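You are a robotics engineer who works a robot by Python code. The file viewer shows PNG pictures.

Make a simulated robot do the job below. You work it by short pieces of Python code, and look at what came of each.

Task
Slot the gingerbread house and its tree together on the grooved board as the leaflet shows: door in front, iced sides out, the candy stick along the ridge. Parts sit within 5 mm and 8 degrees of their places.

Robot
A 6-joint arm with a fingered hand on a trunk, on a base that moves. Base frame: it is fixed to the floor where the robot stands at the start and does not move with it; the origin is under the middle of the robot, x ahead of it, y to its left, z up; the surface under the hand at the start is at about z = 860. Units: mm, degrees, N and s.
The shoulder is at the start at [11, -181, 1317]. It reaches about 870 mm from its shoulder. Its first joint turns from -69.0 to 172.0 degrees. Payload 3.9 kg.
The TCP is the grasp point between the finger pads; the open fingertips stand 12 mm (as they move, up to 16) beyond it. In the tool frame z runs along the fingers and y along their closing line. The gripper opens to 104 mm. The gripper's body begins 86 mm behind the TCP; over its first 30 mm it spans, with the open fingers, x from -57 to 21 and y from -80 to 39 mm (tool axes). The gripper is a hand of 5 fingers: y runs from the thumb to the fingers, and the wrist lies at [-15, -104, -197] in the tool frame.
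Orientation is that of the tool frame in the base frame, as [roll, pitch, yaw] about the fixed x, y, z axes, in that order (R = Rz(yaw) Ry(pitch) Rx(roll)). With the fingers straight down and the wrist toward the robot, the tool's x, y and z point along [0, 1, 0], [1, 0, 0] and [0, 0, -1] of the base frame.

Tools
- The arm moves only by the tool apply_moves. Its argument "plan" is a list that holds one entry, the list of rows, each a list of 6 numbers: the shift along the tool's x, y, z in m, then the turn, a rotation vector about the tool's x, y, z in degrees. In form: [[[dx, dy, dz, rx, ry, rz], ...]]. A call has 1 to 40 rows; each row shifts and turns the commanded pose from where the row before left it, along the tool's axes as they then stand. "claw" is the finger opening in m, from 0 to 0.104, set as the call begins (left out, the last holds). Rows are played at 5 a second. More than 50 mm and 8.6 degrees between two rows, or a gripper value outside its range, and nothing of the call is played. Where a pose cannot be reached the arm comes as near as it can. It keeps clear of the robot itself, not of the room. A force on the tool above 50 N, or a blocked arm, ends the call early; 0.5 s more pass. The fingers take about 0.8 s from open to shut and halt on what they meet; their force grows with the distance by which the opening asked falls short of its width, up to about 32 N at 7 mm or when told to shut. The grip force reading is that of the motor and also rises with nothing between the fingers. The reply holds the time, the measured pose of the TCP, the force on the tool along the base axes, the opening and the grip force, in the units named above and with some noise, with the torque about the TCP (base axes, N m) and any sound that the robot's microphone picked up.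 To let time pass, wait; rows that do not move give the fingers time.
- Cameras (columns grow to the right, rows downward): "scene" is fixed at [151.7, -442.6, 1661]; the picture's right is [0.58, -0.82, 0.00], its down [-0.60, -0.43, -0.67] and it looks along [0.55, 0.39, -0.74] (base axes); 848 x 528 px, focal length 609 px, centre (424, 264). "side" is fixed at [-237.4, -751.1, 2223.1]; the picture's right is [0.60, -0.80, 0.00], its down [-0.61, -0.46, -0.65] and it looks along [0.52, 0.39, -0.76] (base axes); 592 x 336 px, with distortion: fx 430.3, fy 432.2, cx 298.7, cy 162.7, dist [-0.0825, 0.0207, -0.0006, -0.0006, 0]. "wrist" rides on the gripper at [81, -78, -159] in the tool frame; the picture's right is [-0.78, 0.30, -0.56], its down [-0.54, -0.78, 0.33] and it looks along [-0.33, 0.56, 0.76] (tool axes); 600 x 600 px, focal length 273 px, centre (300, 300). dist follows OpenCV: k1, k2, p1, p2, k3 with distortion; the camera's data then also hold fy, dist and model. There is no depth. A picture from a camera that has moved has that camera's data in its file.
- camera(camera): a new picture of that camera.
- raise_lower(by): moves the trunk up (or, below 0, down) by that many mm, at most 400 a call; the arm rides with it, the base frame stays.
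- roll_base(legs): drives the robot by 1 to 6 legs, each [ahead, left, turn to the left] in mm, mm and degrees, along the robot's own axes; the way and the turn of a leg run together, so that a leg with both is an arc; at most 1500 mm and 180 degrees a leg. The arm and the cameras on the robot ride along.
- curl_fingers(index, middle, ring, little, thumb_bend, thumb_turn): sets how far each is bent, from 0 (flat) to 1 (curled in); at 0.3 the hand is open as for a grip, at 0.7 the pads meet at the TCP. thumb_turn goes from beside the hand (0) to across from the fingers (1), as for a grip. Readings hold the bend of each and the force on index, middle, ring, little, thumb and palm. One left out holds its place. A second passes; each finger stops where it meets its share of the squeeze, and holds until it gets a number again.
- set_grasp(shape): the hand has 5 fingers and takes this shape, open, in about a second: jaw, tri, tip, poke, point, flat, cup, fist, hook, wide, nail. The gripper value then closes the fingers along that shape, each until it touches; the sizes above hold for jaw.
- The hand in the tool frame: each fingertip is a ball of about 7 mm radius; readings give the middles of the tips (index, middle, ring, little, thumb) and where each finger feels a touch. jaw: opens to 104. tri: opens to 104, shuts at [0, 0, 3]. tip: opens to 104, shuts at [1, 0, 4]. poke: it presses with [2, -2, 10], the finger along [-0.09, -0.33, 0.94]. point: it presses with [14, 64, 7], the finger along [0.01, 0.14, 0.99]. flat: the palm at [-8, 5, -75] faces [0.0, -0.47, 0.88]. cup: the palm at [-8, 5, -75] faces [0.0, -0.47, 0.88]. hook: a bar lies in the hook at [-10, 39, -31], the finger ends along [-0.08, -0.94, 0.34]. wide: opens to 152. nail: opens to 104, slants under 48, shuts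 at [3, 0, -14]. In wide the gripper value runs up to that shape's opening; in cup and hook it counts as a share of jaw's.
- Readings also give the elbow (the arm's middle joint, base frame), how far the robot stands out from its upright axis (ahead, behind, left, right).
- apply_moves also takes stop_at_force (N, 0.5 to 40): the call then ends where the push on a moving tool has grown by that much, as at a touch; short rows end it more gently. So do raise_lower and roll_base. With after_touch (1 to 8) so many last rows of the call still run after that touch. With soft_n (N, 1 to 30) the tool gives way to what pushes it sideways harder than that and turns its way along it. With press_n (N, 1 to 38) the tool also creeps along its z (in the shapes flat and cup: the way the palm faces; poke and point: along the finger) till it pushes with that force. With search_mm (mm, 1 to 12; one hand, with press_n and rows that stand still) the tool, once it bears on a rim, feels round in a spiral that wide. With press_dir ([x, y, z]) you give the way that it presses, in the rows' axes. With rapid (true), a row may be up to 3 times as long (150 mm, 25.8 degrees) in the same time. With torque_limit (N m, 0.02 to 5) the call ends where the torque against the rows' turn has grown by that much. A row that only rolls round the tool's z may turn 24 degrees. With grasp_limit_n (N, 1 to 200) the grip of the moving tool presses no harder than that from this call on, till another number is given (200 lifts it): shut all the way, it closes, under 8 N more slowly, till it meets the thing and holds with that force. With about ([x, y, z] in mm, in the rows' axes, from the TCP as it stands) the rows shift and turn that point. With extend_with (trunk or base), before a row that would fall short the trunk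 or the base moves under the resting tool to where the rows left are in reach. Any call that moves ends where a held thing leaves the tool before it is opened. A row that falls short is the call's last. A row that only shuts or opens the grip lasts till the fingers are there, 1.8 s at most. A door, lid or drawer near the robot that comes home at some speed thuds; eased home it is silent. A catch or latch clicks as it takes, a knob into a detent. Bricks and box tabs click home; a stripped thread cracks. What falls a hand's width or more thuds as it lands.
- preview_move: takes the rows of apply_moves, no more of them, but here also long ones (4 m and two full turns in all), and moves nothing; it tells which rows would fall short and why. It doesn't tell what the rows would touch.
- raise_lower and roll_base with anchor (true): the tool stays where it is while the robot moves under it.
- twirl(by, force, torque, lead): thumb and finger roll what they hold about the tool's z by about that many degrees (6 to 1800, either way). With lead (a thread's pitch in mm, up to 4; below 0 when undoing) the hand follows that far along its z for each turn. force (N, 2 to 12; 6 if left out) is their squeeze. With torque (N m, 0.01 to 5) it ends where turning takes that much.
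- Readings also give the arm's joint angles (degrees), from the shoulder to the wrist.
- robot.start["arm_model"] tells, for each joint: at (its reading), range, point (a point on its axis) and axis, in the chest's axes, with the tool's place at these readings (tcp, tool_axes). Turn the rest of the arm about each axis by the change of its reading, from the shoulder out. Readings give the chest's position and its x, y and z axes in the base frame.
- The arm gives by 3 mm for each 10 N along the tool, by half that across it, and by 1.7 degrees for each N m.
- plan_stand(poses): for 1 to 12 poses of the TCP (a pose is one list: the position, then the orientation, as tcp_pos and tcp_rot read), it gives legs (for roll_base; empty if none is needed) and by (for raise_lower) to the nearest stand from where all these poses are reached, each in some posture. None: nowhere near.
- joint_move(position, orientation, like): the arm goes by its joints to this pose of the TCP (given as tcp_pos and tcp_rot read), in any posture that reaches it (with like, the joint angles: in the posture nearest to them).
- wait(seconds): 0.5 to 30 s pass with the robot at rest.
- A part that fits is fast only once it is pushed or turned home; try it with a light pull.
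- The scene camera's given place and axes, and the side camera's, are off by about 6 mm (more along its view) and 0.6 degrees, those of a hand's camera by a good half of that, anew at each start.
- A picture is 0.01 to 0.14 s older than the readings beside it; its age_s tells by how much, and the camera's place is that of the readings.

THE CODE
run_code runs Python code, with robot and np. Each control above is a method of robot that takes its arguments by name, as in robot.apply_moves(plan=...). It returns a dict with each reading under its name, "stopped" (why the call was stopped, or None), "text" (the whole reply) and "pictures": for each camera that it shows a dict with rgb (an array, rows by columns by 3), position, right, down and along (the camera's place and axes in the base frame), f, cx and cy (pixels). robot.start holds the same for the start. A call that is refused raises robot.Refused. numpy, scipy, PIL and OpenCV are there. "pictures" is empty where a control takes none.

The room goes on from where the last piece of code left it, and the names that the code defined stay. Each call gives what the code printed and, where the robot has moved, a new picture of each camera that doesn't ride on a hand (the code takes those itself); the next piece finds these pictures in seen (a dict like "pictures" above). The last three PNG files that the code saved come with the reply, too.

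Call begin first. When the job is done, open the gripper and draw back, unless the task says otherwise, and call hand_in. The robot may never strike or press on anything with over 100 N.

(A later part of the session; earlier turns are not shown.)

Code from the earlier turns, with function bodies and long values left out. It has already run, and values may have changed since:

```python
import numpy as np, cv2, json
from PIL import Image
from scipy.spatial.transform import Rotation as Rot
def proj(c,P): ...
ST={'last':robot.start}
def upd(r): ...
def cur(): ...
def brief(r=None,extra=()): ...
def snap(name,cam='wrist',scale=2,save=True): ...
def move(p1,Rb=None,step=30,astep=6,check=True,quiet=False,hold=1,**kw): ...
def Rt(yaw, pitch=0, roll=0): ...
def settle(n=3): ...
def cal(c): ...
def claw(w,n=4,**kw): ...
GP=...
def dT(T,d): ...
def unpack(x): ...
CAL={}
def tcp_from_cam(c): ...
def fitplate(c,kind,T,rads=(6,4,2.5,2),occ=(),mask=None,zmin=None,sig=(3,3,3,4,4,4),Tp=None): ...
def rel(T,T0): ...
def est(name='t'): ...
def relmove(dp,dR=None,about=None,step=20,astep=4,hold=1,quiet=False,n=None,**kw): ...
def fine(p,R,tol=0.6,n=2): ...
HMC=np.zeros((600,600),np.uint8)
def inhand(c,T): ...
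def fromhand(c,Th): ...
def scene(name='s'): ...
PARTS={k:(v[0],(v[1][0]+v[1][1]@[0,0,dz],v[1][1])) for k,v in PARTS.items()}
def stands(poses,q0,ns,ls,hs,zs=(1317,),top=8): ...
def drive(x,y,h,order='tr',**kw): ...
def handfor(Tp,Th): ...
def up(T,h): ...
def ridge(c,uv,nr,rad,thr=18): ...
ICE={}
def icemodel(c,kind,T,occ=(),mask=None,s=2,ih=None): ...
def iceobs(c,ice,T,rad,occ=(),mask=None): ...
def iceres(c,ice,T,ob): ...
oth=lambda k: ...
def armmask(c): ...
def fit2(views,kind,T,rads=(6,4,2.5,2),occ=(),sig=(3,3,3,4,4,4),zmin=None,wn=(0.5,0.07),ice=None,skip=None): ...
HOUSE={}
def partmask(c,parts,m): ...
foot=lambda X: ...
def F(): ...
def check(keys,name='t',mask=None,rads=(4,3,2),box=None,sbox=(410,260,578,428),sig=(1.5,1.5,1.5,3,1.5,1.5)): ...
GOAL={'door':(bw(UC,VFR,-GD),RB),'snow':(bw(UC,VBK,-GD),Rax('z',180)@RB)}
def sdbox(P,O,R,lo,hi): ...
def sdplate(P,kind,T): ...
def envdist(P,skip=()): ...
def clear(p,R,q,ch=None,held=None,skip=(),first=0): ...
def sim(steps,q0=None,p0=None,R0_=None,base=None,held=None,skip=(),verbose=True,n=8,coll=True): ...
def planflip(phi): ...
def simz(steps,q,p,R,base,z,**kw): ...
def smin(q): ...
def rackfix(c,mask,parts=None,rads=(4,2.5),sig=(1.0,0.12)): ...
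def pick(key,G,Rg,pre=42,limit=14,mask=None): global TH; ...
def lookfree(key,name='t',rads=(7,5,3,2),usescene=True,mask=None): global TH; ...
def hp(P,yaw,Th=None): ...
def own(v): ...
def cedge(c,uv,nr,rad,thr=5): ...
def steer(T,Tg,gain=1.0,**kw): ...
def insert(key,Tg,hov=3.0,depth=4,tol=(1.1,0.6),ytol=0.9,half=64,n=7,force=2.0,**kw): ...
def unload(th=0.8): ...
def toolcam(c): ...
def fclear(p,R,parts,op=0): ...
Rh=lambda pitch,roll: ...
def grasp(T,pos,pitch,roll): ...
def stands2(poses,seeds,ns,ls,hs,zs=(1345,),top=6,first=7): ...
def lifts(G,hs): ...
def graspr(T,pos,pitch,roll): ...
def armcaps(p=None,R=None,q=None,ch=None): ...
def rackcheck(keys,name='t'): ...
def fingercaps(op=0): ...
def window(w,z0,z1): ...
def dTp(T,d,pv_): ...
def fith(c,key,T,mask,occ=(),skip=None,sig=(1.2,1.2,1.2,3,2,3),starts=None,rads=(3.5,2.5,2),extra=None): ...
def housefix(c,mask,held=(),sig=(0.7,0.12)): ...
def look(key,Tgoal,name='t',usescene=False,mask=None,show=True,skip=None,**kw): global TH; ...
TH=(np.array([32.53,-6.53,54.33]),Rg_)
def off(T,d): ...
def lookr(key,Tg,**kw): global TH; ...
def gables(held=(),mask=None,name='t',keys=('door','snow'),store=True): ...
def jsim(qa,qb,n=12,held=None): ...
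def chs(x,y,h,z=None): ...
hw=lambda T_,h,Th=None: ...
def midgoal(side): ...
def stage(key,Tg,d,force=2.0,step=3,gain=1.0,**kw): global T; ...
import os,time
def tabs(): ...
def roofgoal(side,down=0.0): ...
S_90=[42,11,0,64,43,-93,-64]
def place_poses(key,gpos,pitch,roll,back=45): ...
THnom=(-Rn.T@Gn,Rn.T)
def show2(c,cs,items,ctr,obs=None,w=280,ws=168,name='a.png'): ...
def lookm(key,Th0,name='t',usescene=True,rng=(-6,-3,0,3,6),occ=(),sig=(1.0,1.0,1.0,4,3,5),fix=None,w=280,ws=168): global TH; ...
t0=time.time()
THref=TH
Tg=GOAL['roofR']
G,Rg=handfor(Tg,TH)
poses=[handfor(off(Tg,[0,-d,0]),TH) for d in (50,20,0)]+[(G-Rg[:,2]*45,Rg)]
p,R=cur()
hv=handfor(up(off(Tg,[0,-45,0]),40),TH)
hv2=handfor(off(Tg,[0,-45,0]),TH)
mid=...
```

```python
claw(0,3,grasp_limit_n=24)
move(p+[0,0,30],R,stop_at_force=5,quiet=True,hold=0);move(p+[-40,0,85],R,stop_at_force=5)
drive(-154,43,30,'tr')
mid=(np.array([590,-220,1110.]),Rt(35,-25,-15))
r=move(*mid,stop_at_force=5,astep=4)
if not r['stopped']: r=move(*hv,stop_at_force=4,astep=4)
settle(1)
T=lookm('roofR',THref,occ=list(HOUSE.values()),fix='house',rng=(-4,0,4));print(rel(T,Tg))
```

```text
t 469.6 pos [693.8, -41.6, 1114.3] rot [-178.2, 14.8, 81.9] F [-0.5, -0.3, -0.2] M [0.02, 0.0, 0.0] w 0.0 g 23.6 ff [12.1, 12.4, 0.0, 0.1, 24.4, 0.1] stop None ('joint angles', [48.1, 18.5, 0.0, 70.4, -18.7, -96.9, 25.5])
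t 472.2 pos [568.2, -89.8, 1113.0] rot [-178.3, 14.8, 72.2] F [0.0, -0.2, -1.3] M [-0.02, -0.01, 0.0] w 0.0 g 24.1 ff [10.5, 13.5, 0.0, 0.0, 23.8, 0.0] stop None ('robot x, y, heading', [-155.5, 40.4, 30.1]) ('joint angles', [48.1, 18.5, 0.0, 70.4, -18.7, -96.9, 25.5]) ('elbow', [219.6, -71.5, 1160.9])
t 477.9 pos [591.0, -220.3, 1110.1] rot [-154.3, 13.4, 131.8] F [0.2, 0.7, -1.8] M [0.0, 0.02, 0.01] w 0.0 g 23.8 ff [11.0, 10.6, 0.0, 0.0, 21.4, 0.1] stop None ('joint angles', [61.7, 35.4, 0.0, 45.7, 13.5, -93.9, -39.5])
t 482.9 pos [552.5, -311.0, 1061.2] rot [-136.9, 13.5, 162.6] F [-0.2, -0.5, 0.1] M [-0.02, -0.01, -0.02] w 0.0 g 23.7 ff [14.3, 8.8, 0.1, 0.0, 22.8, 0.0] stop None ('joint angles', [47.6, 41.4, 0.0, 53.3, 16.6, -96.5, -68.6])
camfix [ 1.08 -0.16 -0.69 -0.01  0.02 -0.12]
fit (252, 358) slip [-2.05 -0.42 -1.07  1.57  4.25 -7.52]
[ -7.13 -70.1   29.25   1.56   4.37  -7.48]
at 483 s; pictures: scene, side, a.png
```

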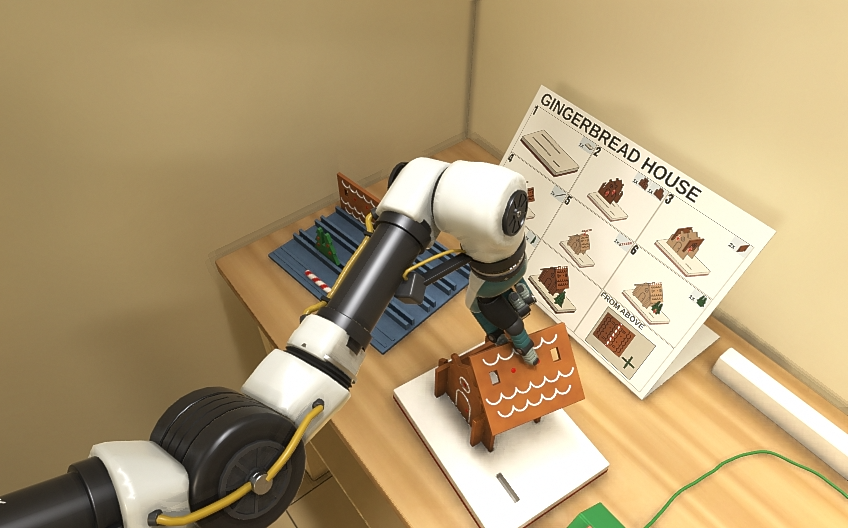

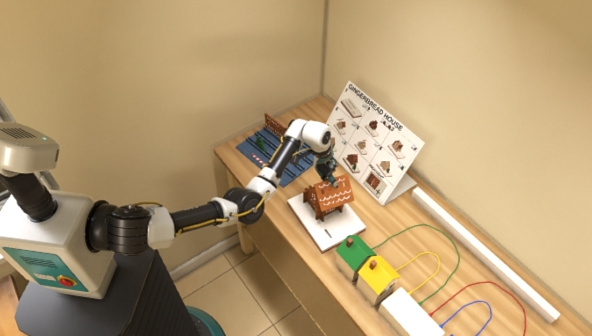

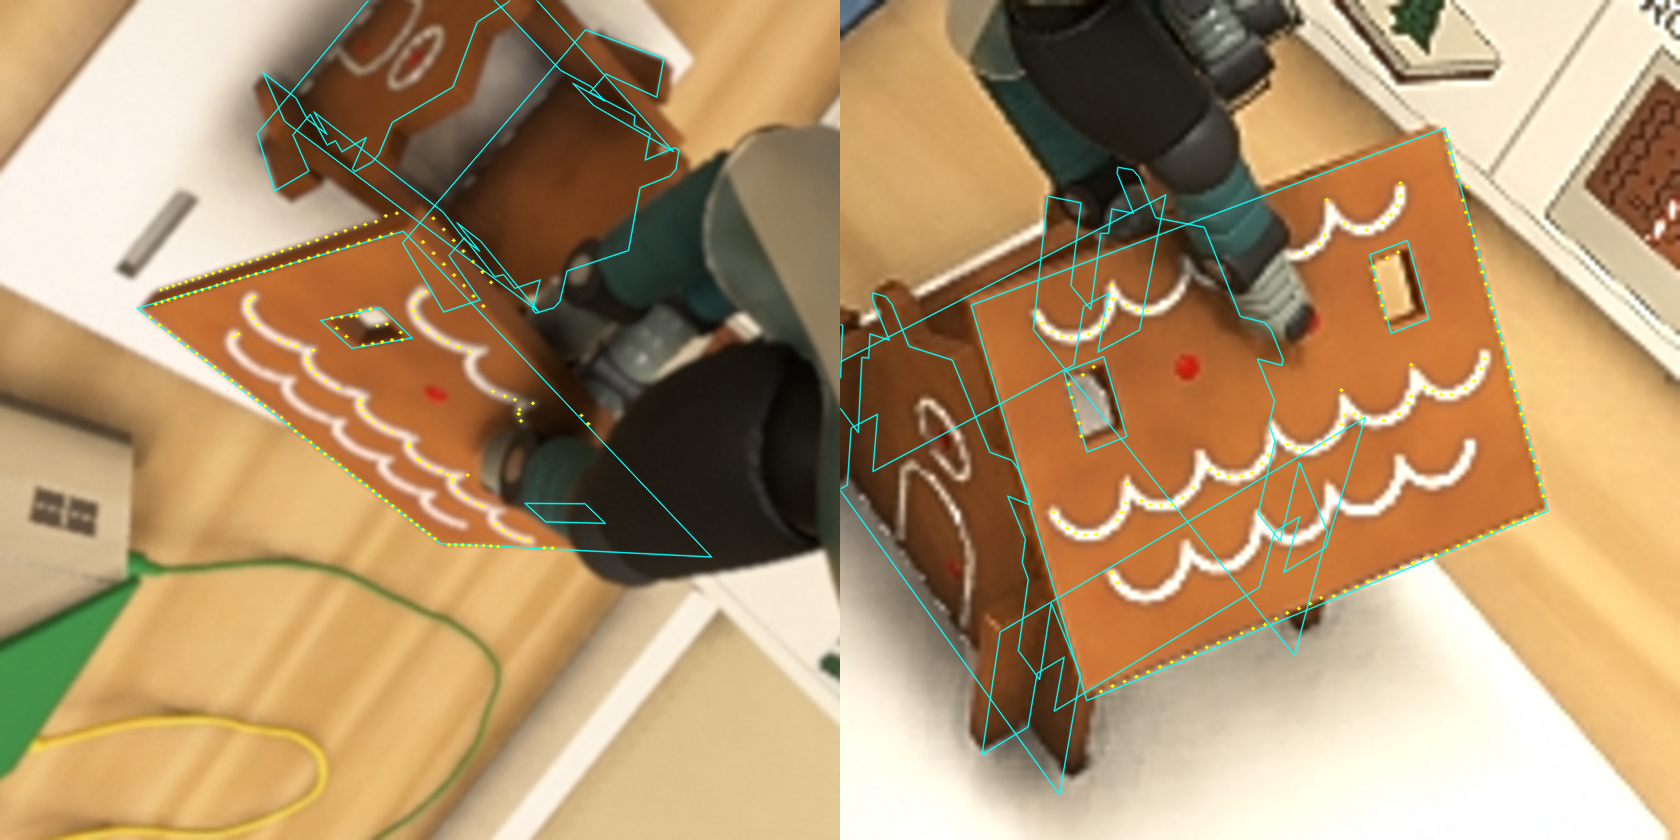

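```python
THref=TH
import cv2
def face(c,T,y,x0,x1,z0,z1,k=10):
    xs=np.arange(x0,x1,1/k);zs=np.arange(z1,z0,-1/k);X,Z=np.meshgrid(xs,zs);P=T[0]+np.stack([X,0*X+y,Z],-1).reshape(-1,3)@T[1].T
    uv=proj(c,P).reshape(X.shape+(2,)).astype(np.float32);return cv2.remap(np.ascontiguousarray(c['rgb']),uv[...,0],uv[...,1],cv2.INTER_CUBIC)
def gridon(im,x0,x1,z0,z1,k,st=5):
    im=im.copy()
    for x in np.arange(np.ceil(x0/st)*st,x1,st):
        i=int((x-x0)*k);im[::4,i]=(0,255,255);cv2.putText(im,str(int(x)),(i+2,12),0,0.4,(255,255,0))
    for z in np.arange(np.ceil(z0/st)*st,z1,st):
        i=min(int((z1-z)*k),len(im)-1);im[i,::4]=(0,255,255);cv2.putText(im,str(int(z)),(2,i-2),0,0.4,(255,255,0))
    return im
acc=[]
for i in range(6): acc.append(scene()['rgb'].astype(float))
cs=scene();cs['rgb']=np.mean(acc,0).round().astype(np.uint8);c=CAL['t']
ims=[gridon(face(cc,T,-3.5,a,a+36,48,102,15),a,a+36,48,102,15) for cc,a in ((cs,-66),(cs,30),(c,-66))]
Image.fromarray(np.hstack([im[:810,:540] for im in ims])).save('a.png');print((cs['position']-T[0])@T[1],(c['position']-T[0])@T[1])
```

```text
[-237.46 -653.21  299.59] [-120.66  -87.65  203.38]
at 483 s; pictures: a.png
```

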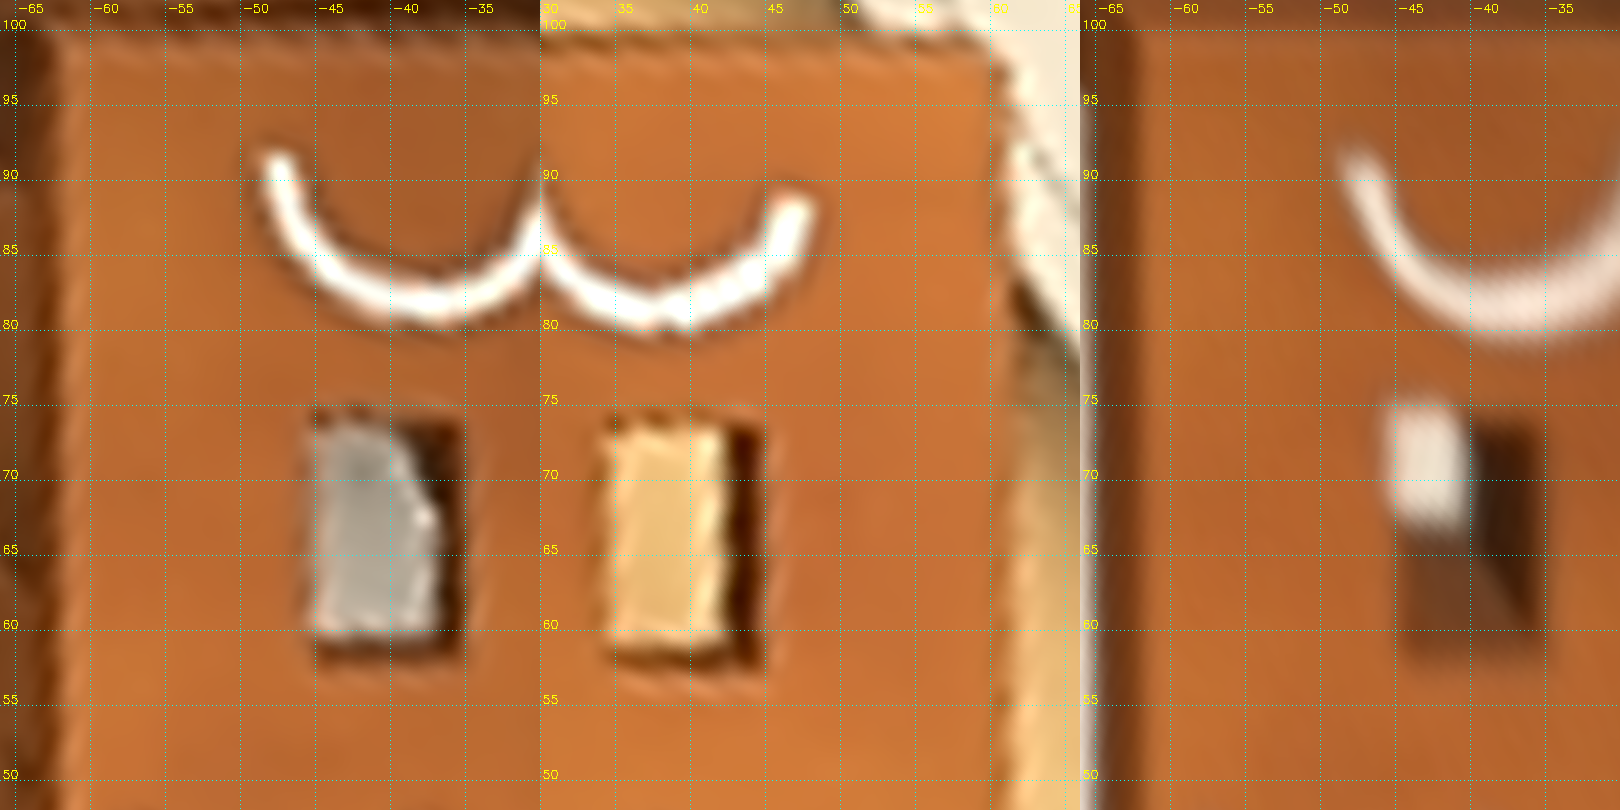

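```python
GP['h0']=24.2;GP['h1']=40.0;GP['hw']=4.8
for s,k in ((1,'roofR'),(-1,'roofL')): GOAL[k]=roofgoal(s)
Tg=GOAL['roofR'];G,Rg=handfor(Tg,TH);print(fclear(G,Rg,HOUSE),fclear(G,Rg,HOUSE,10),[fclear(*handfor(off(Tg,[0,-d,0]),TH),HOUSE) for d in (10,20,30,45)])
sim([('m',*handfor(off(Tg,[0,-45,10]),TH)),('m',*handfor(off(Tg,[0,-26,0]),TH)),('m',G,Rg),('m',G-Rg[:,2]*45,Rg)])
r=steer(T,off(Tg,[0,-45,8]),step=10,astep=2,stop_at_force=3);brief(r);settle(1)
T=lookm('roofR',THref,occ=list(HOUSE.values()),fix='house',rng=(-3,0,3));print(rel(T,Tg))
```

```text
(8.7, 'door', 1) (8.1, 'door', 1) [(12.2, 'door', 1), (12.2, 'door', 1), (13.0, 'door', 1), (21.0, 'door', 1)]
m [ 556. -305. 1028.] q [47, 39, 47, 16, -91, -77] margin 20 clear (23.0, 'doorH', 4)
m [ 558. -299. 1008.] q [48, 38, 43, 14, -88, -77] margin 24 clear (10.7, 'doorH', 4)
m [ 566. -282.  989.] q [51, 35, 36, 11, -83, -78] margin 27 clear (7.3, 'doorH', 4)
m [ 564. -250. 1021.] q [50, 33, 45, 10, -91, -74] margin 23 clear (6.9, 'doorH', 4)
t 485.6 pos [555.0, -306.4, 1024.6] rot [-135.5, 11.2, 171.0] F [-1.1, -0.2, 0.1] M [0.06, 0.0, 0.03] w 0.0 g 23.8 ff [12.2, 12.0, 0.0, 0.0, 23.6, 0.0] stop None
camfix [-0.01 -0.04 -0.65  0.   -0.01 -0.11]
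fit (144, 251) slip [ 2.47  4.65 -0.87 -5.71  0.56  8.17]
[  1.47 -48.35   7.11  -5.75   0.66   7.79]
at 486 s; pictures: scene, side, a.png
```

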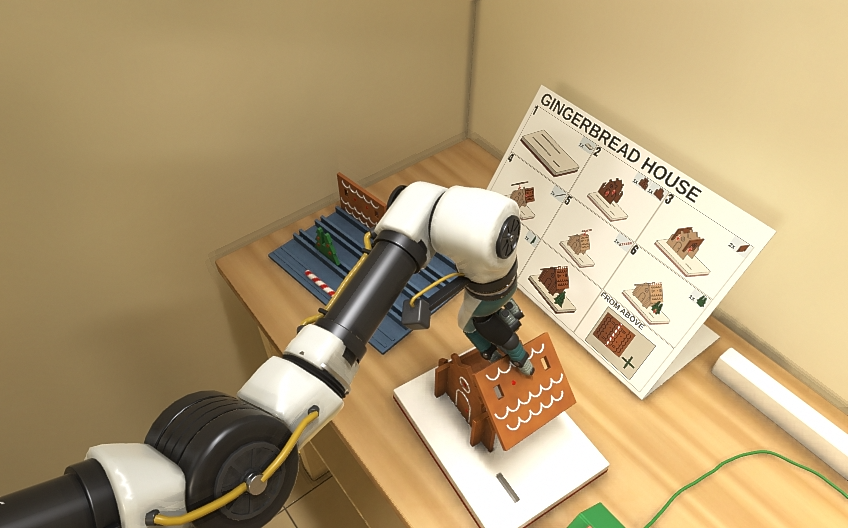

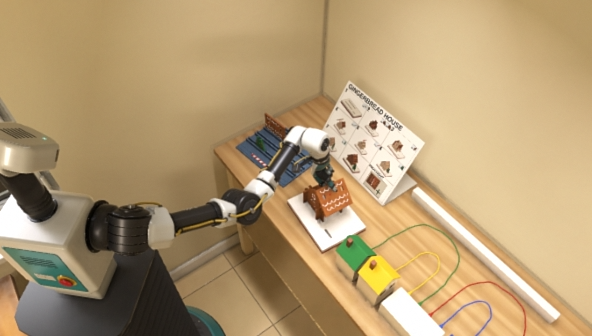

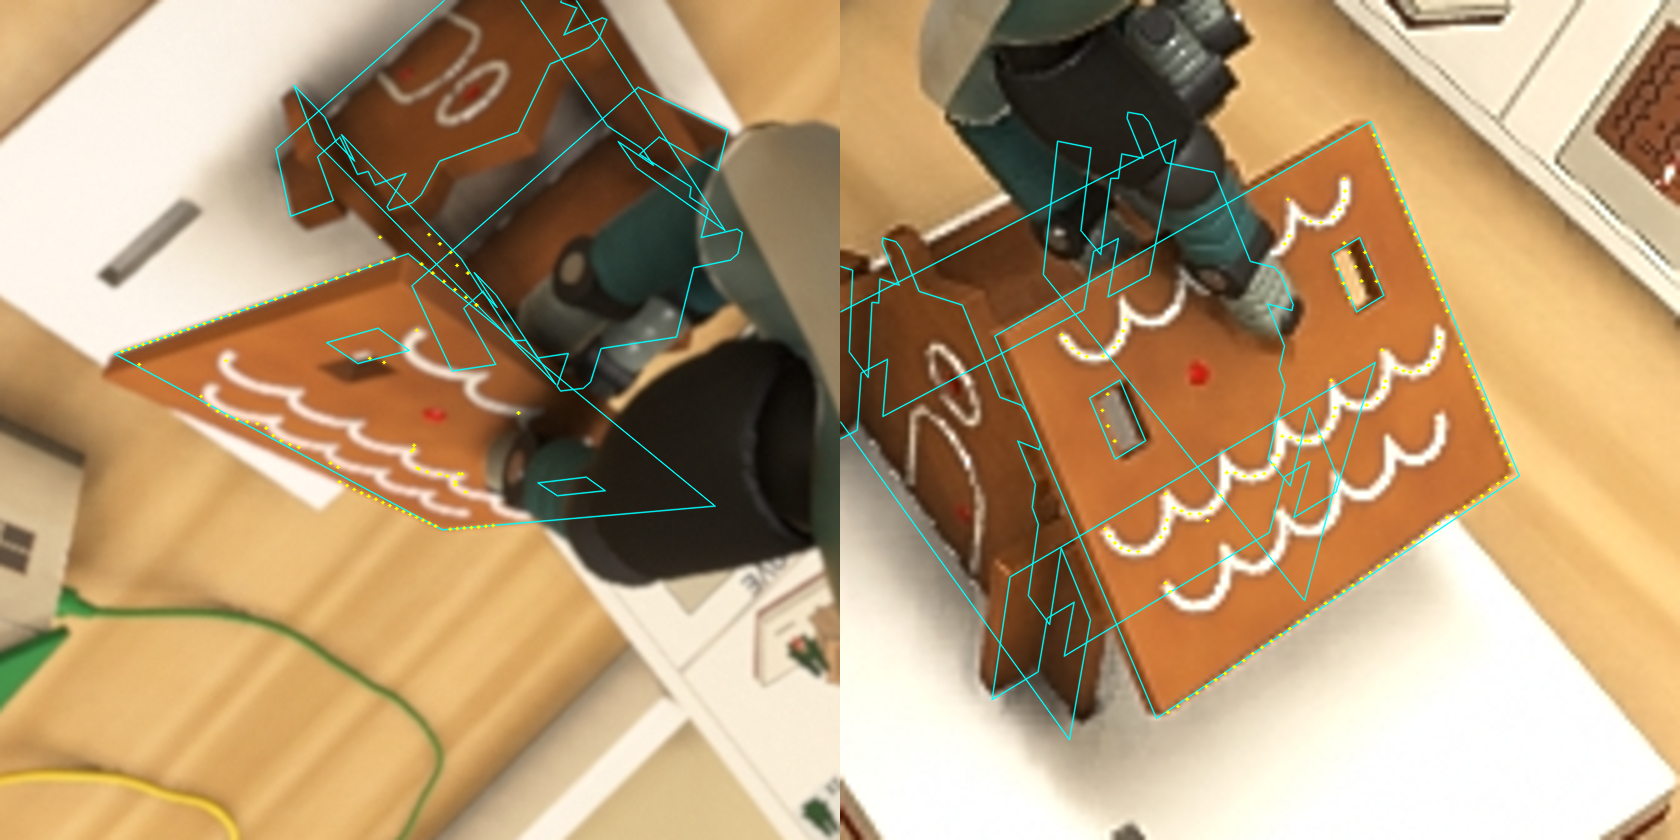

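```python
def reddot(c,box=(235,325,285,375)):
    a=c['rgb'][box[1]:box[3],box[0]:box[2]].astype(float);s=np.clip((a[...,0]/(a[...,1]+a[...,2]+20))-1.55,0,None)
    if s.sum()==0: return None
    yy,xx=np.mgrid[box[1]:box[3],box[0]:box[2]];return np.array([(s*xx).sum(),(s*yy).sum()])/s.sum()
c=snap('t',save=False);uv=proj(cal(c),T[0]+T[1]@[-15,-4,68])[0];print(uv);bx=(int(uv[0]-25),int(uv[1]-25),int(uv[0]+25),int(uv[1]+25))
def watch(n,dt=0.5):
    for i in range(n):
        r=upd(robot.wait(seconds=dt));c=snap('t',save=False);ft=np.array(r['fingertips'])
        print(reddot(c,bx),r['finger forces'][:2],r['finger forces'][4],ft[[0,1,4]].ravel())
watch(10)
print([k for k in ST['last'].keys()])
```

```text
[272.96 347.52]
[266.42 345.9 ] [14.4, 9.2] 23.5 [  8.5   5.5   4.3 -11.3   5.1   2.4   0.5 -10.6   3.5]
[265.61 346.5 ] [14.2, 9.6] 23.5 [  8.5   5.5   4.3  -7.9   6.2   3.4   0.4 -10.    3.2]
[265.61 346.51] [14.2, 9.7] 23.4 [  8.5   5.5   4.3  -7.9   6.2   3.4   0.4 -10.    3.2]
[265.7  346.54] [14.2, 9.7] 23.6 [  8.5   5.5   4.3  -7.9   6.2   3.4   0.4 -10.    3.2]
[265.66 346.53] [14.2, 9.7] 23.6 [  8.5   5.5   4.3  -7.9   6.2   3.4   0.4 -10.    3.2]
[265.67 346.56] [14.2, 9.7] 23.4 [  8.5   5.5   4.3  -7.9   6.2   3.4   0.4 -10.    3.2]
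[265.68 346.52] [14.2, 9.6] 23.5 [  8.5   5.5   4.3  -7.9   6.2   3.4   0.4 -10.    3.2]
[265.69 346.52] [14.1, 9.7] 23.5 [  8.5   5.5   4.3  -7.9   6.2   3.4   0.4 -10.    3.2]
[267.3  346.79] [13.2, 10.0] 22.8 [ 7.1  5.9  3.9 -7.9  6.2  3.4 -0.3 -9.6  3.3]
[267.94 349.35] [13.2, 10.4] 23.3 [  9.1   5.4   3.3 -11.2   7.    4.3  -1.7  -9.6   3.1]
['stopped', 'text', 'clock', 'tcp_pos', 'tcp_rot', 'contact_force', 'mean force', 'moment', 'gripper_width', 'grip_force', 'shape', 'bend', 'finger forces', 'fingertips', 'touch', 'joint angles', 'elbow', 'trunk travel left (down, up)', 'robot x, y, heading', 'stands out', 'chest position', 'chest axes', 'pictures']
at 491 s; pictures: scene, side
```

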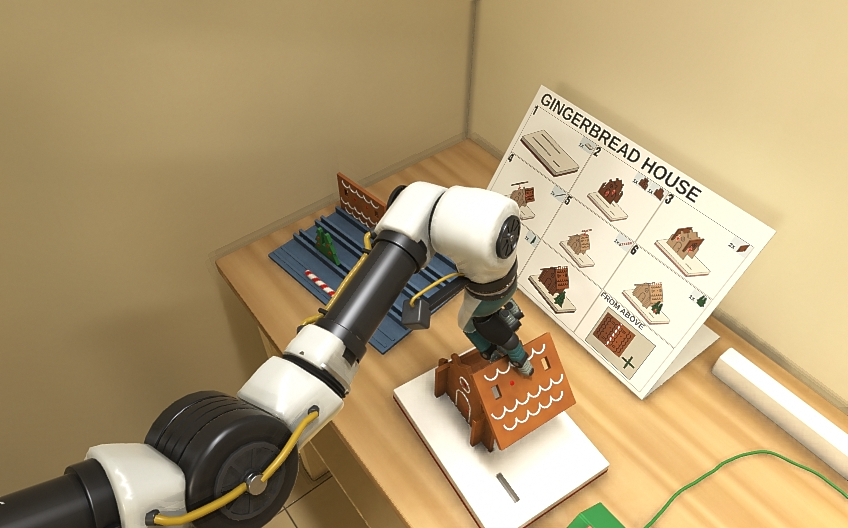

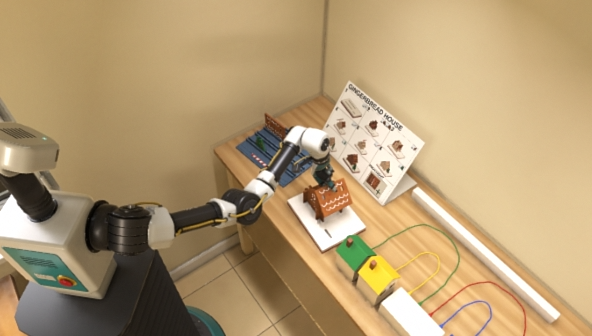

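```python
claw(0,3,grasp_limit_n=12)
watch(20)
```

```text
[266.33 350.39] [7.8, 5.3] 12.6 [ 10.3   4.9   4.1  -9.    8.5   4.5  -1.8 -10.2   2.8]
[266.32 350.37] [7.8, 5.2] 12.6 [ 10.3   4.9   4.1  -9.    8.5   4.5  -1.8 -10.2   2.8]
[266.34 350.35] [7.7, 5.2] 12.7 [ 10.3   4.9   4.1  -9.    8.5   4.5  -1.8 -10.2   2.8]
[265.91 349.95] [8.0, 4.9] 12.4 [ 10.3   4.9   4.1  -9.    8.5   4.5  -1.8 -10.2   2.8]
[265.9  349.94] [8.0, 4.9] 12.5 [ 10.3   4.9   4.1  -9.    8.5   4.5  -1.8 -10.2   2.8]
[266.5  348.06] [8.0, 4.5] 12.1 [  9.5   5.7   4.6  -9.    8.5   4.5   0.4 -10.    3.4]
[266.56 348.07] [8.0, 4.6] 12.1 [  7.3   6.3   3.6  -9.    8.5   4.5   0.4 -10.    3.4]
[266.54 348.04] [8.0, 4.6] 12.2 [  7.3   6.3   3.6  -9.    8.5   4.5   0.4 -10.    3.4]
[266.53 348.04] [8.1, 4.5] 12.1 [  7.3   6.3   3.6  -9.    8.5   4.5   0.4 -10.    3.4]
[265.3  347.32] [7.6, 4.9] 12.0 [  9.6   6.    5.4  -9.1   6.5   3.9   0.4 -10.    3.4]
[265.22 347.26] [7.7, 5.0] 12.2 [  9.6   6.    5.4  -9.1   6.5   3.9   0.4 -10.    3.4]
[265.99 347.49] [7.8, 5.0] 12.3 [  9.    5.8   6.2  -9.1   6.5   3.9   0.4 -10.    3.4]
[266.02 347.49] [7.8, 4.9] 12.3 [  9.    5.8   6.2  -9.1   6.5   3.9   0.4 -10.    3.4]
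[266.06 347.53] [7.8, 4.8] 12.2 [  9.    5.8   6.2  -9.1   6.5   3.9   0.4 -10.    3.4]
[266.04 347.5 ] [7.8, 4.9] 12.3 [  9.    5.8   6.2  -9.1   6.5   3.9   0.4 -10.    3.4]
[266.02 347.49] [7.7, 4.9] 12.4 [  9.    5.8   6.2  -9.1   6.5   3.9   0.4 -10.    3.4]
[265.99 347.49] [7.8, 4.8] 12.3 [  9.    5.8   6.2  -9.1   6.5   3.9   0.4 -10.    3.4]
[266.29 347.93] [7.6, 4.4] 11.7 [  9.    5.8   6.2  -8.4   8.3   4.    0.4 -10.    3.4]
[266.32 347.94] [7.7, 4.5] 11.7 [  9.    5.8   6.2  -8.4   8.3   4.    0.4 -10.    3.4]
[266.34 347.95] [7.5, 4.5] 11.6 [  9.    5.8   6.2  -8.4   8.3   4.    0.4 -10.    3.4]
at 503 s; pictures: scene, side
```

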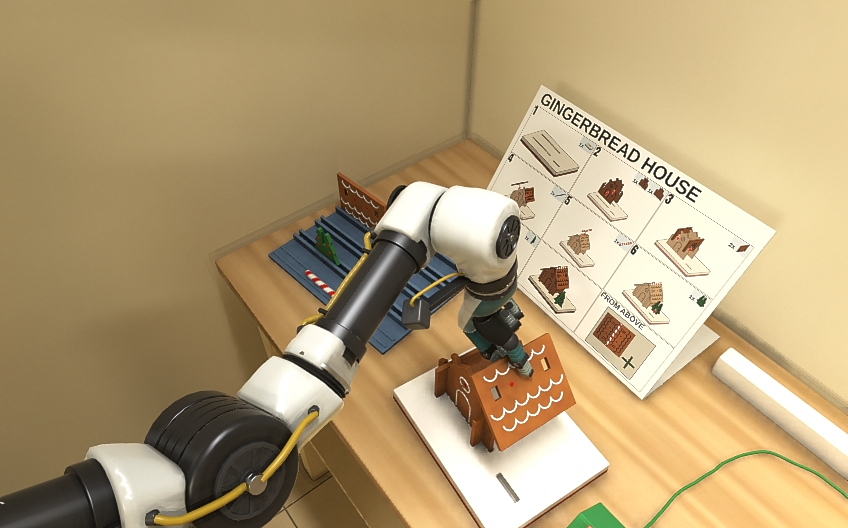

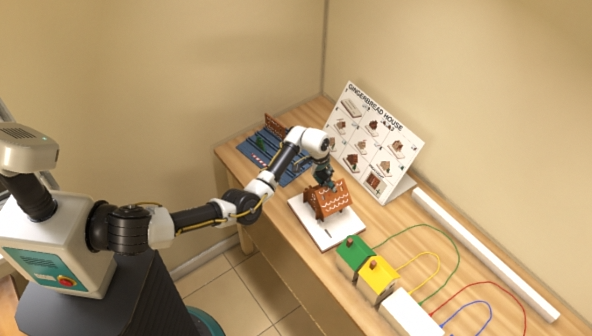

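```python
from scipy.ndimage import gaussian_filter,map_coordinates
def coarse(views,key,T,pv,rot=(9,6,10),tr=(3,3,3),N=6000,seed=0,occ=()):
    rng_=np.random.default_rng(seed);Xl=ICE[key][0];W=[]
    for c,m in views:
        g=c['rgb'].astype(float)[...,2];w=np.clip(gaussian_filter(g,1.0)-gaussian_filter(g,4),-15,25)
        X=T[0]+Xl@T[1].T;uv=proj(c,X);H,Wi=g.shape;ok=(m[np.clip(uv[:,1].astype(int),0,H-1),np.clip(uv[:,0].astype(int),0,Wi-1)]==0)&(((c['position']-T[0])@T[1])[1]<-15)
        W.append((c,w,ok))
    sg=np.r_[tr,rot]/2.
    def score(D):
        Rm=Rot.from_rotvec(D[:,3:],degrees=True).as_matrix();P=np.einsum('nij,kj->nki',Rm,Xl-pv)+pv+D[:,None,:3];P=T[0]+P@T[1].T;s=np.zeros(len(D))
        for c,w,ok in W:
            if ok.sum()<5: continue
            uv=proj(c,P[:,ok].reshape(-1,3));s+=map_coordinates(w,[uv[:,1],uv[:,0]],order=1,mode='nearest').reshape(len(D),-1).mean(1)
        return s-0.25*((D/sg)**2).sum(1)
    D=rng_.normal(size=(N,6))*sg;s=score(D)
    for it,f_ in enumerate((0.4,0.25,0.15,0.08)):
        top=D[np.argsort(-s)[:20]];D=np.r_[top,np.repeat(top,60,0)+rng_.normal(size=(1200,6))*sg*f_];s=score(D)
    return D[s.argmax()],s.max()
def lookq(key,Tg,Th0=None,name='t',usescene=True,fix='house',show=True,sig=(0.7,0.7,0.7,1.2,1.0,1.2),w=280,ws=168,occ=None,useice=(True,True)):
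    global TH
    Th0=THref if Th0 is None else Th0;kind=PARTS[key][0];occ=[v for k,v in HOUSE.items() if k!=key] if occ is None else occ
    c=cal(snap(name,save=False));cs=scene();am=armmask(cs);d=0
    if fix=='house': c,d=housefix(c,HMC,[(kind,fromhand(c,Th0))])
    if fix=='rack': c,d=rackfix(c,partmask(c,[(kind,fromhand(c,Th0))],HMC))
    CAL[name]=c;T0=fromhand(c,Th0);pv=(tcp_from_cam(c)[0]-T0[0])@T0[1]
    d0,sc=coarse([(c,HMC)]+([(cs,am)] if usescene and useice[1] else []),key,T0,pv);T1=dTp(T0,d0,pv)
    T,obs,q_,dd=fith(c,key,T1,HMC,occ,None,sig=sig,starts=[(0,0,0)],rads=(2.5,2,2),extra=(cs,am) if usescene else None)
    TH=inhand(c,T);print('camfix',d,'coarse',d0,round(sc,1),'fit',q_,dd)
    if Tg is not None:
        e=rel(T,Tg);hs=[((T[0]+T[1]@[x,3.5,66])-(Tg[0]+Tg[1]@[x,3.5,66]))@Tg[1] for x in (-40,40)];print('   rel goal',e,'holes',hs[0],hs[1])
    if show: show2(c,cs,[(kind,T)],T[0]+T[1]@[0,0,55],obs,w,ws)
    return T
t0=time.time();THref=THnom;T=lookq('roofR',Tg);print(TH,time.time()-t0)
```

```text
camfix [ 0.08 -0.2  -0.17  0.01  0.03 -0.08] coarse [-2.33  0.57 -1.34 -2.22  3.22  3.59] 45.2 fit (245, 344) [-0.19 -0.73  0.83  0.26  0.34 -0.39]
   rel goal [ -1.17 -47.08   7.35  -2.03   0.26   5.86] holes [ -1.13 -48.83   7.44] [ -1.55 -40.67   6.93]
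(array([29.63, -6.4 , 71.74]), array([[-0.95,  0.07, -0.32],
       [ 0.05,  1.  ,  0.06],
       [ 0.32,  0.04, -0.95]])) 5.418611288070679
at 503 s; pictures: a.png
```

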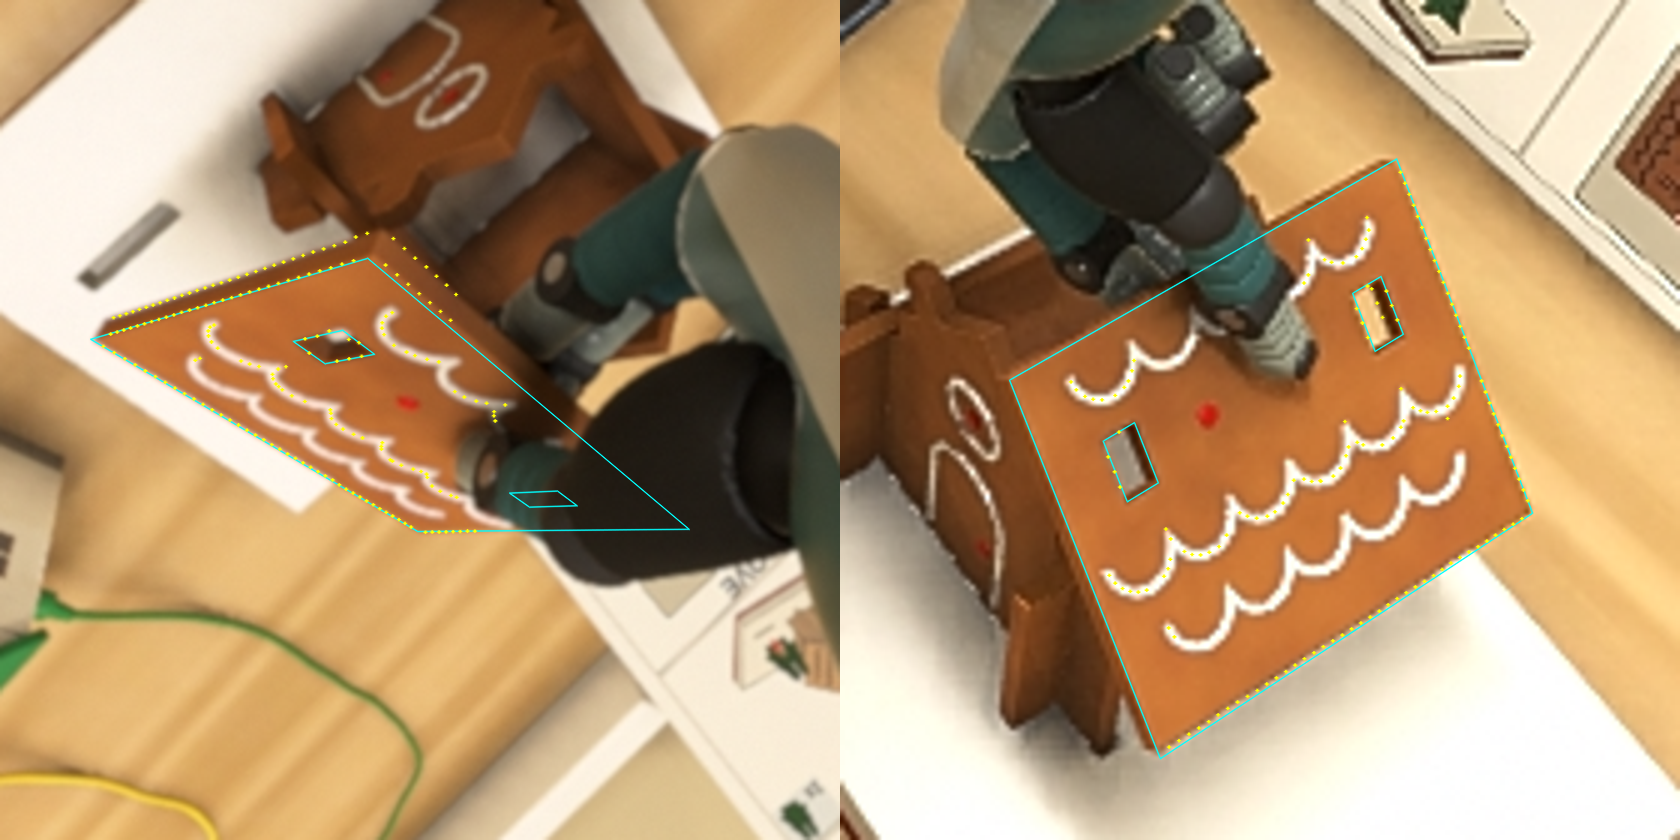

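```python
THref=TH
def aim(T,Tg,d,gain=(1,1,1),**kw):
    "turn about the middle of the hole line, then put that point at its goal + d"
    m=T[0]+T[1]@[0,3.5,66];mg=Tg[0]+Tg[1]@(np.array([0,3.5,66])+d);e=rel(T,Tg)[3:]
    dR=Rot.from_rotvec(Tg[1]@(-np.radians(e)*gain)).as_matrix();return relmove(mg-m,dR,about=m,quiet=True,**kw)
G,Rg=handfor(Tg,TH);print(fclear(G,Rg,HOUSE),fclear(G,Rg,HOUSE,10))
r=aim(T,Tg,[0,-25,0],gain=(0.9,0.9,0.8),step=6,astep=1.5,stop_at_force=2.5);brief(r)
T=lookq('roofR',Tg,show=False)
if not r['stopped']:
    r=aim(T,Tg,[0,-19,0],gain=(0.7,0.8,0.6),step=3,astep=1.5,stop_at_force=2.5);brief(r)
    T=lookq('roofR',Tg,w=210,ws=140)
```

```text
(10.9, 'door', 1) (10.6, 'door', 1)
t 503.8 pos [558.0, -298.2, 1008.8] rot [-136.7, 14.7, 167.8] F [-0.2, 0.6, -0.3] M [0.02, -0.01, -0.07] w 0.0 g 11.7 ff [7.7, 4.4, 0.0, 0.1, 11.6, 0.1] stop None
camfix [ 0.31  0.24 -0.42 -0.03  0.01 -0.05] coarse [-0.16  0.13 -0.46  0.04 -0.05  0.49] 46.1 fit (248, 342) [ 0.23 -0.1   0.4  -0.06  0.09 -0.48]
   rel goal [ -0.75 -27.03   0.3   -0.3    0.17   1.52] holes [ -0.64 -27.75   0.4 ] [ -0.67 -25.63   0.16]
t 504.9 pos [560.6, -294.4, 1001.7] rot [-136.6, 15.7, 167.3] F [-0.4, -0.2, 0.3] M [0.0, -0.01, 0.01] w 0.8 g 12.0 ff [7.6, 5.1, 0.0, 0.0, 12.1, 0.0] stop None
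camfix [ 0.89 -0.72 -0.33  0.01  0.04 -0.02] coarse [-0.2   0.48 -0.34  0.84 -0.23 -0.31] 46.4 fit (252, 343) [ 0.31 -0.53  0.6   0.46 -0.28 -0.52]
   rel goal [  1.37 -16.18   0.15   1.32  -0.75  -0.41] holes [  0.54 -17.4   -0.31] [  0.53 -17.99   0.73]
at 505 s; pictures: scene, side, a.png
```

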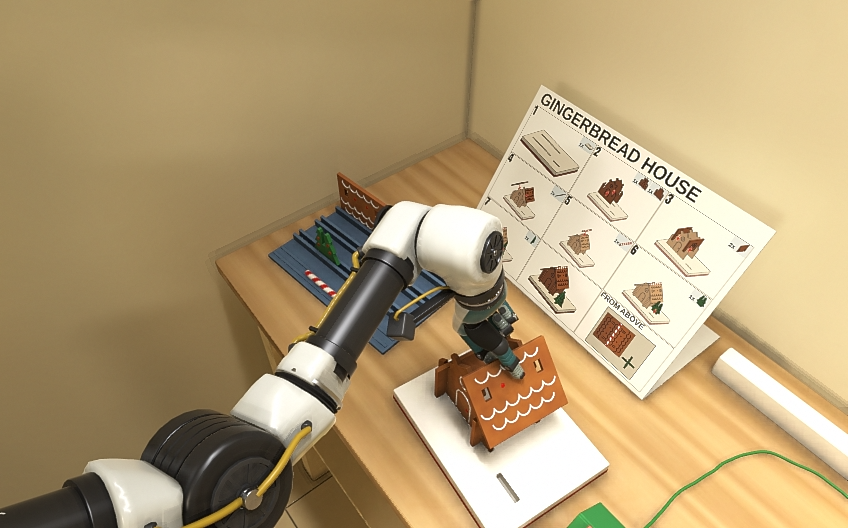

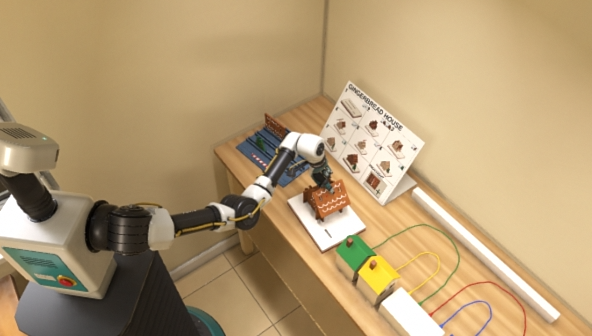

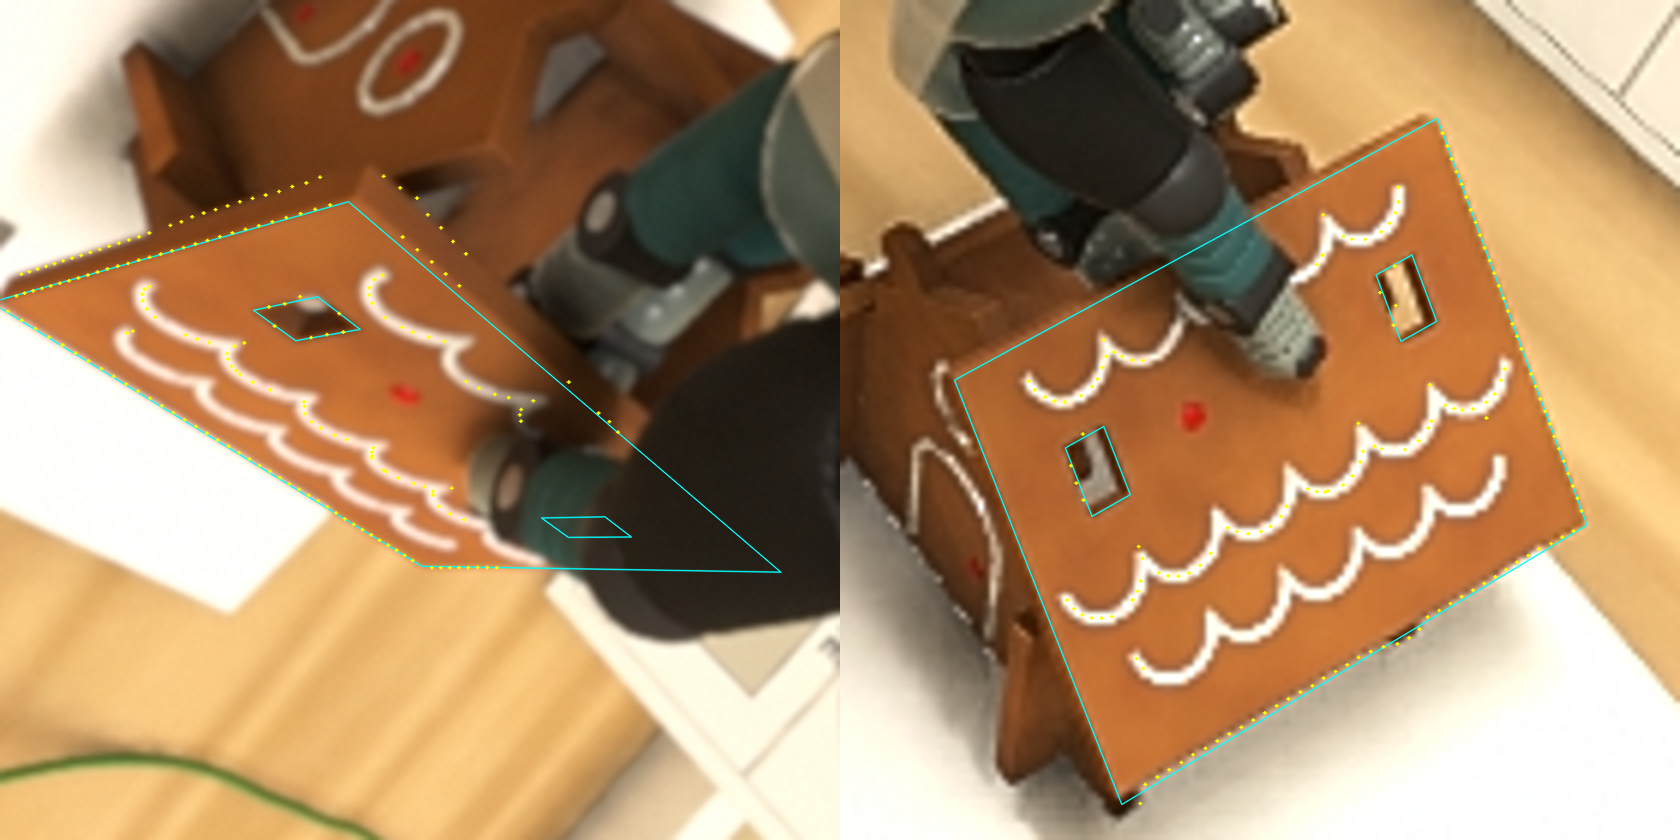

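```python
r=aim(T,Tg,[0,-16,0],gain=(0.5,0.6,0.3),step=2,astep=1.5,stop_at_force=2,hold=0)
r=relmove(Tg[1]@[0,7,0],step=1.5,stop_at_force=2);print(F()@Tg[1])
T=lookq('roofR',Tg,w=210,ws=140)
```

```text
t 507.2 pos [564.0, -292.2, 996.6] rot [-136.1, 15.2, 167.4] F [0.0, -0.7, -0.9] M [0.01, 0.03, -0.01] w 0.7 g 11.5 ff [7.3, 5.3, 0.0, 0.1, 12.0, 0.1] stop stopped in row 6: the force on the tool changed by as much as was asked; the commanded pose now lies on the row's line, as far along as the tool got
[ 0.08  0.61 -0.36]
camfix [ 0.24 -1.63 -1.06 -0.09  0.02 -0.23] coarse [ 0.08  0.18 -0.4   1.86 -0.79  0.01] 46.4 fit (250, 344) [ 0.37  0.04  0.09 -0.26 -0.14 -0.48]
   rel goal [ 2.16 -9.88  0.05  0.81 -0.95  0.3 ] holes [  1.05 -11.01  -0.58] [  1.04 -10.61   0.75]
at 508 s; pictures: scene, side, a.png
```

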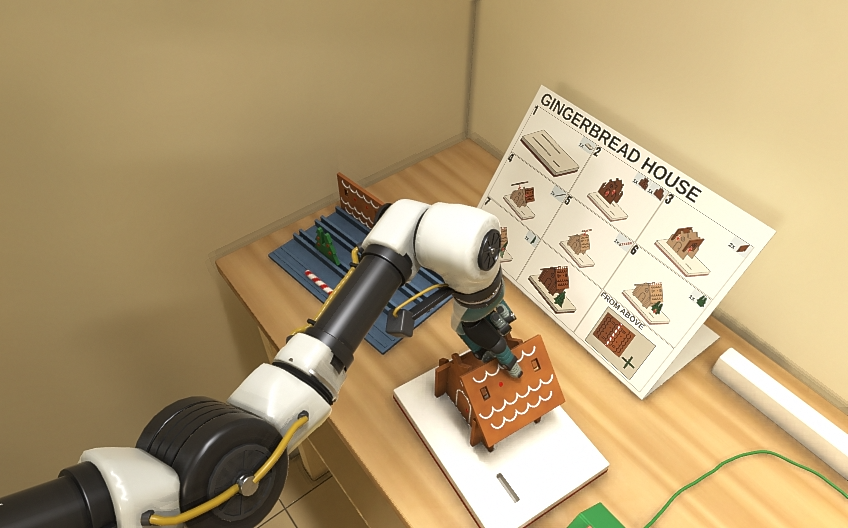

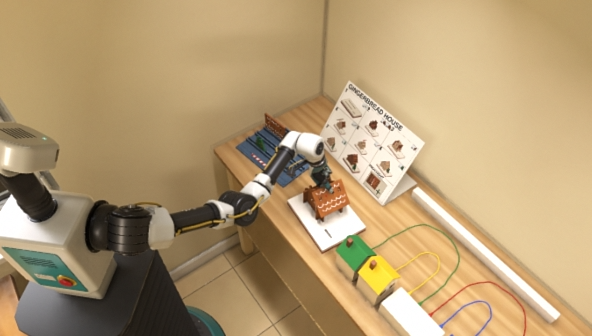

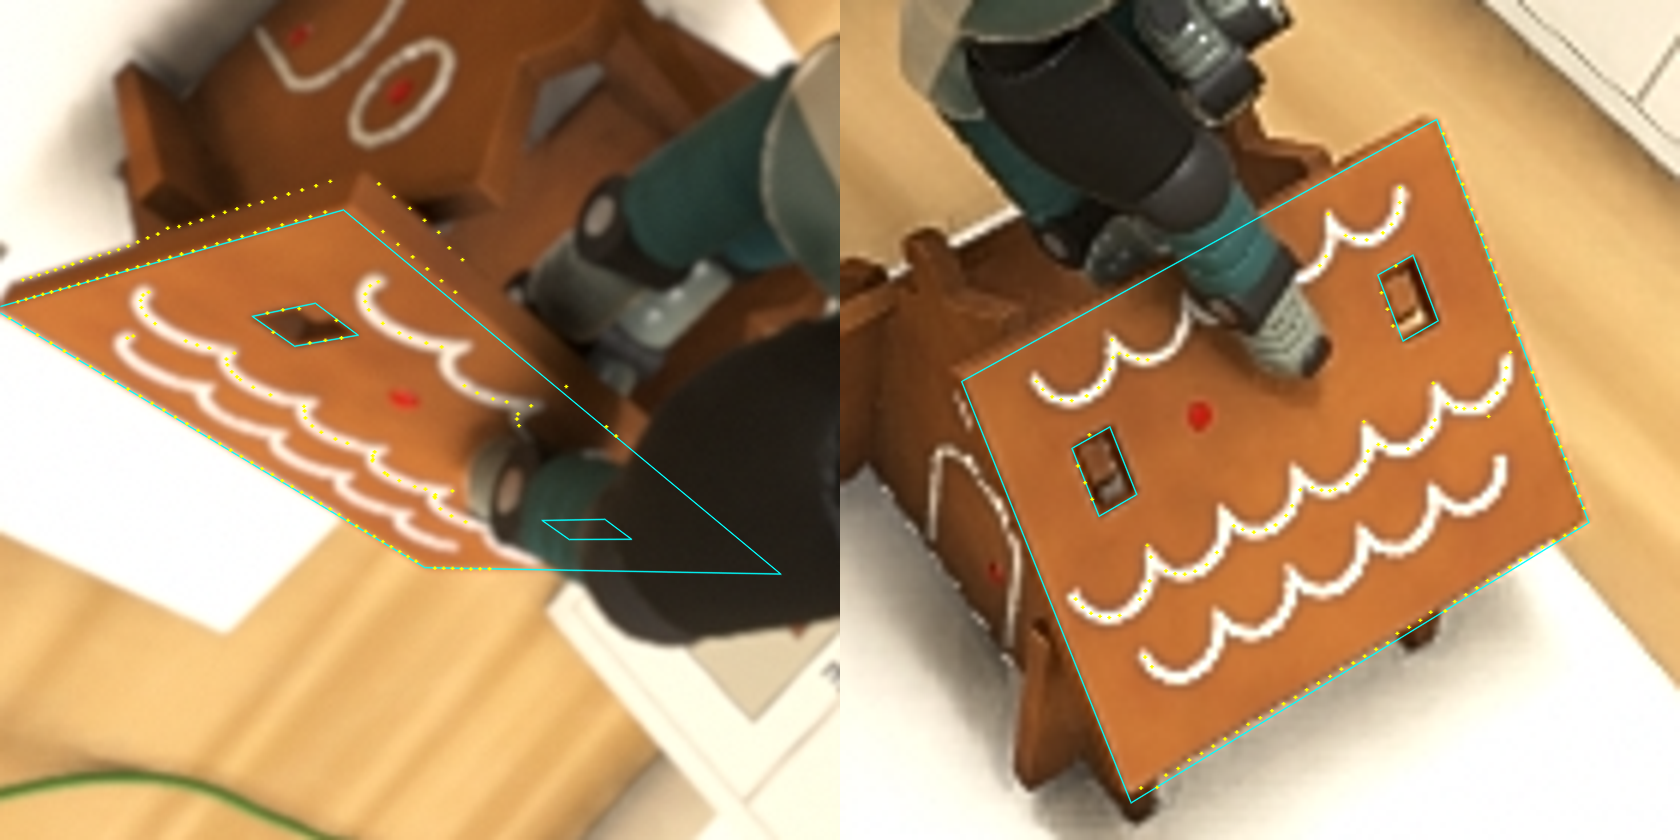

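```python
r=relmove(Tg[1]@[-0.6,7,0],step=1.5,stop_at_force=2.8);print(F()@Tg[1])
T=lookq('roofR',Tg,w=210,ws=140)
```

```text
t 509.1 pos [566.4, -286.2, 993.1] rot [-136.1, 15.2, 167.4] F [0.4, 0.1, 0.0] M [0.0, 0.02, -0.01] w 0.7 g 12.0 ff [7.3, 4.9, 0.0, 0.1, 12.4, 0.0] stop None
[-0.4  -0.05  1.15]
camfix [ 0.15 -1.85 -0.42 -0.14  0.01 -0.24] coarse [ 0.22  0.49 -0.69  1.61 -0.39  0.16] 46.1 fit (244, 337) [ 0.32 -0.18  0.39 -0.17 -0.25 -0.75]
   rel goal [ 1.27 -2.6   0.21  0.61 -0.66  0.19] holes [ 0.5  -3.43 -0.23] [ 0.49 -3.17  0.7 ]
at 510 s; pictures: scene, side, a.png
```

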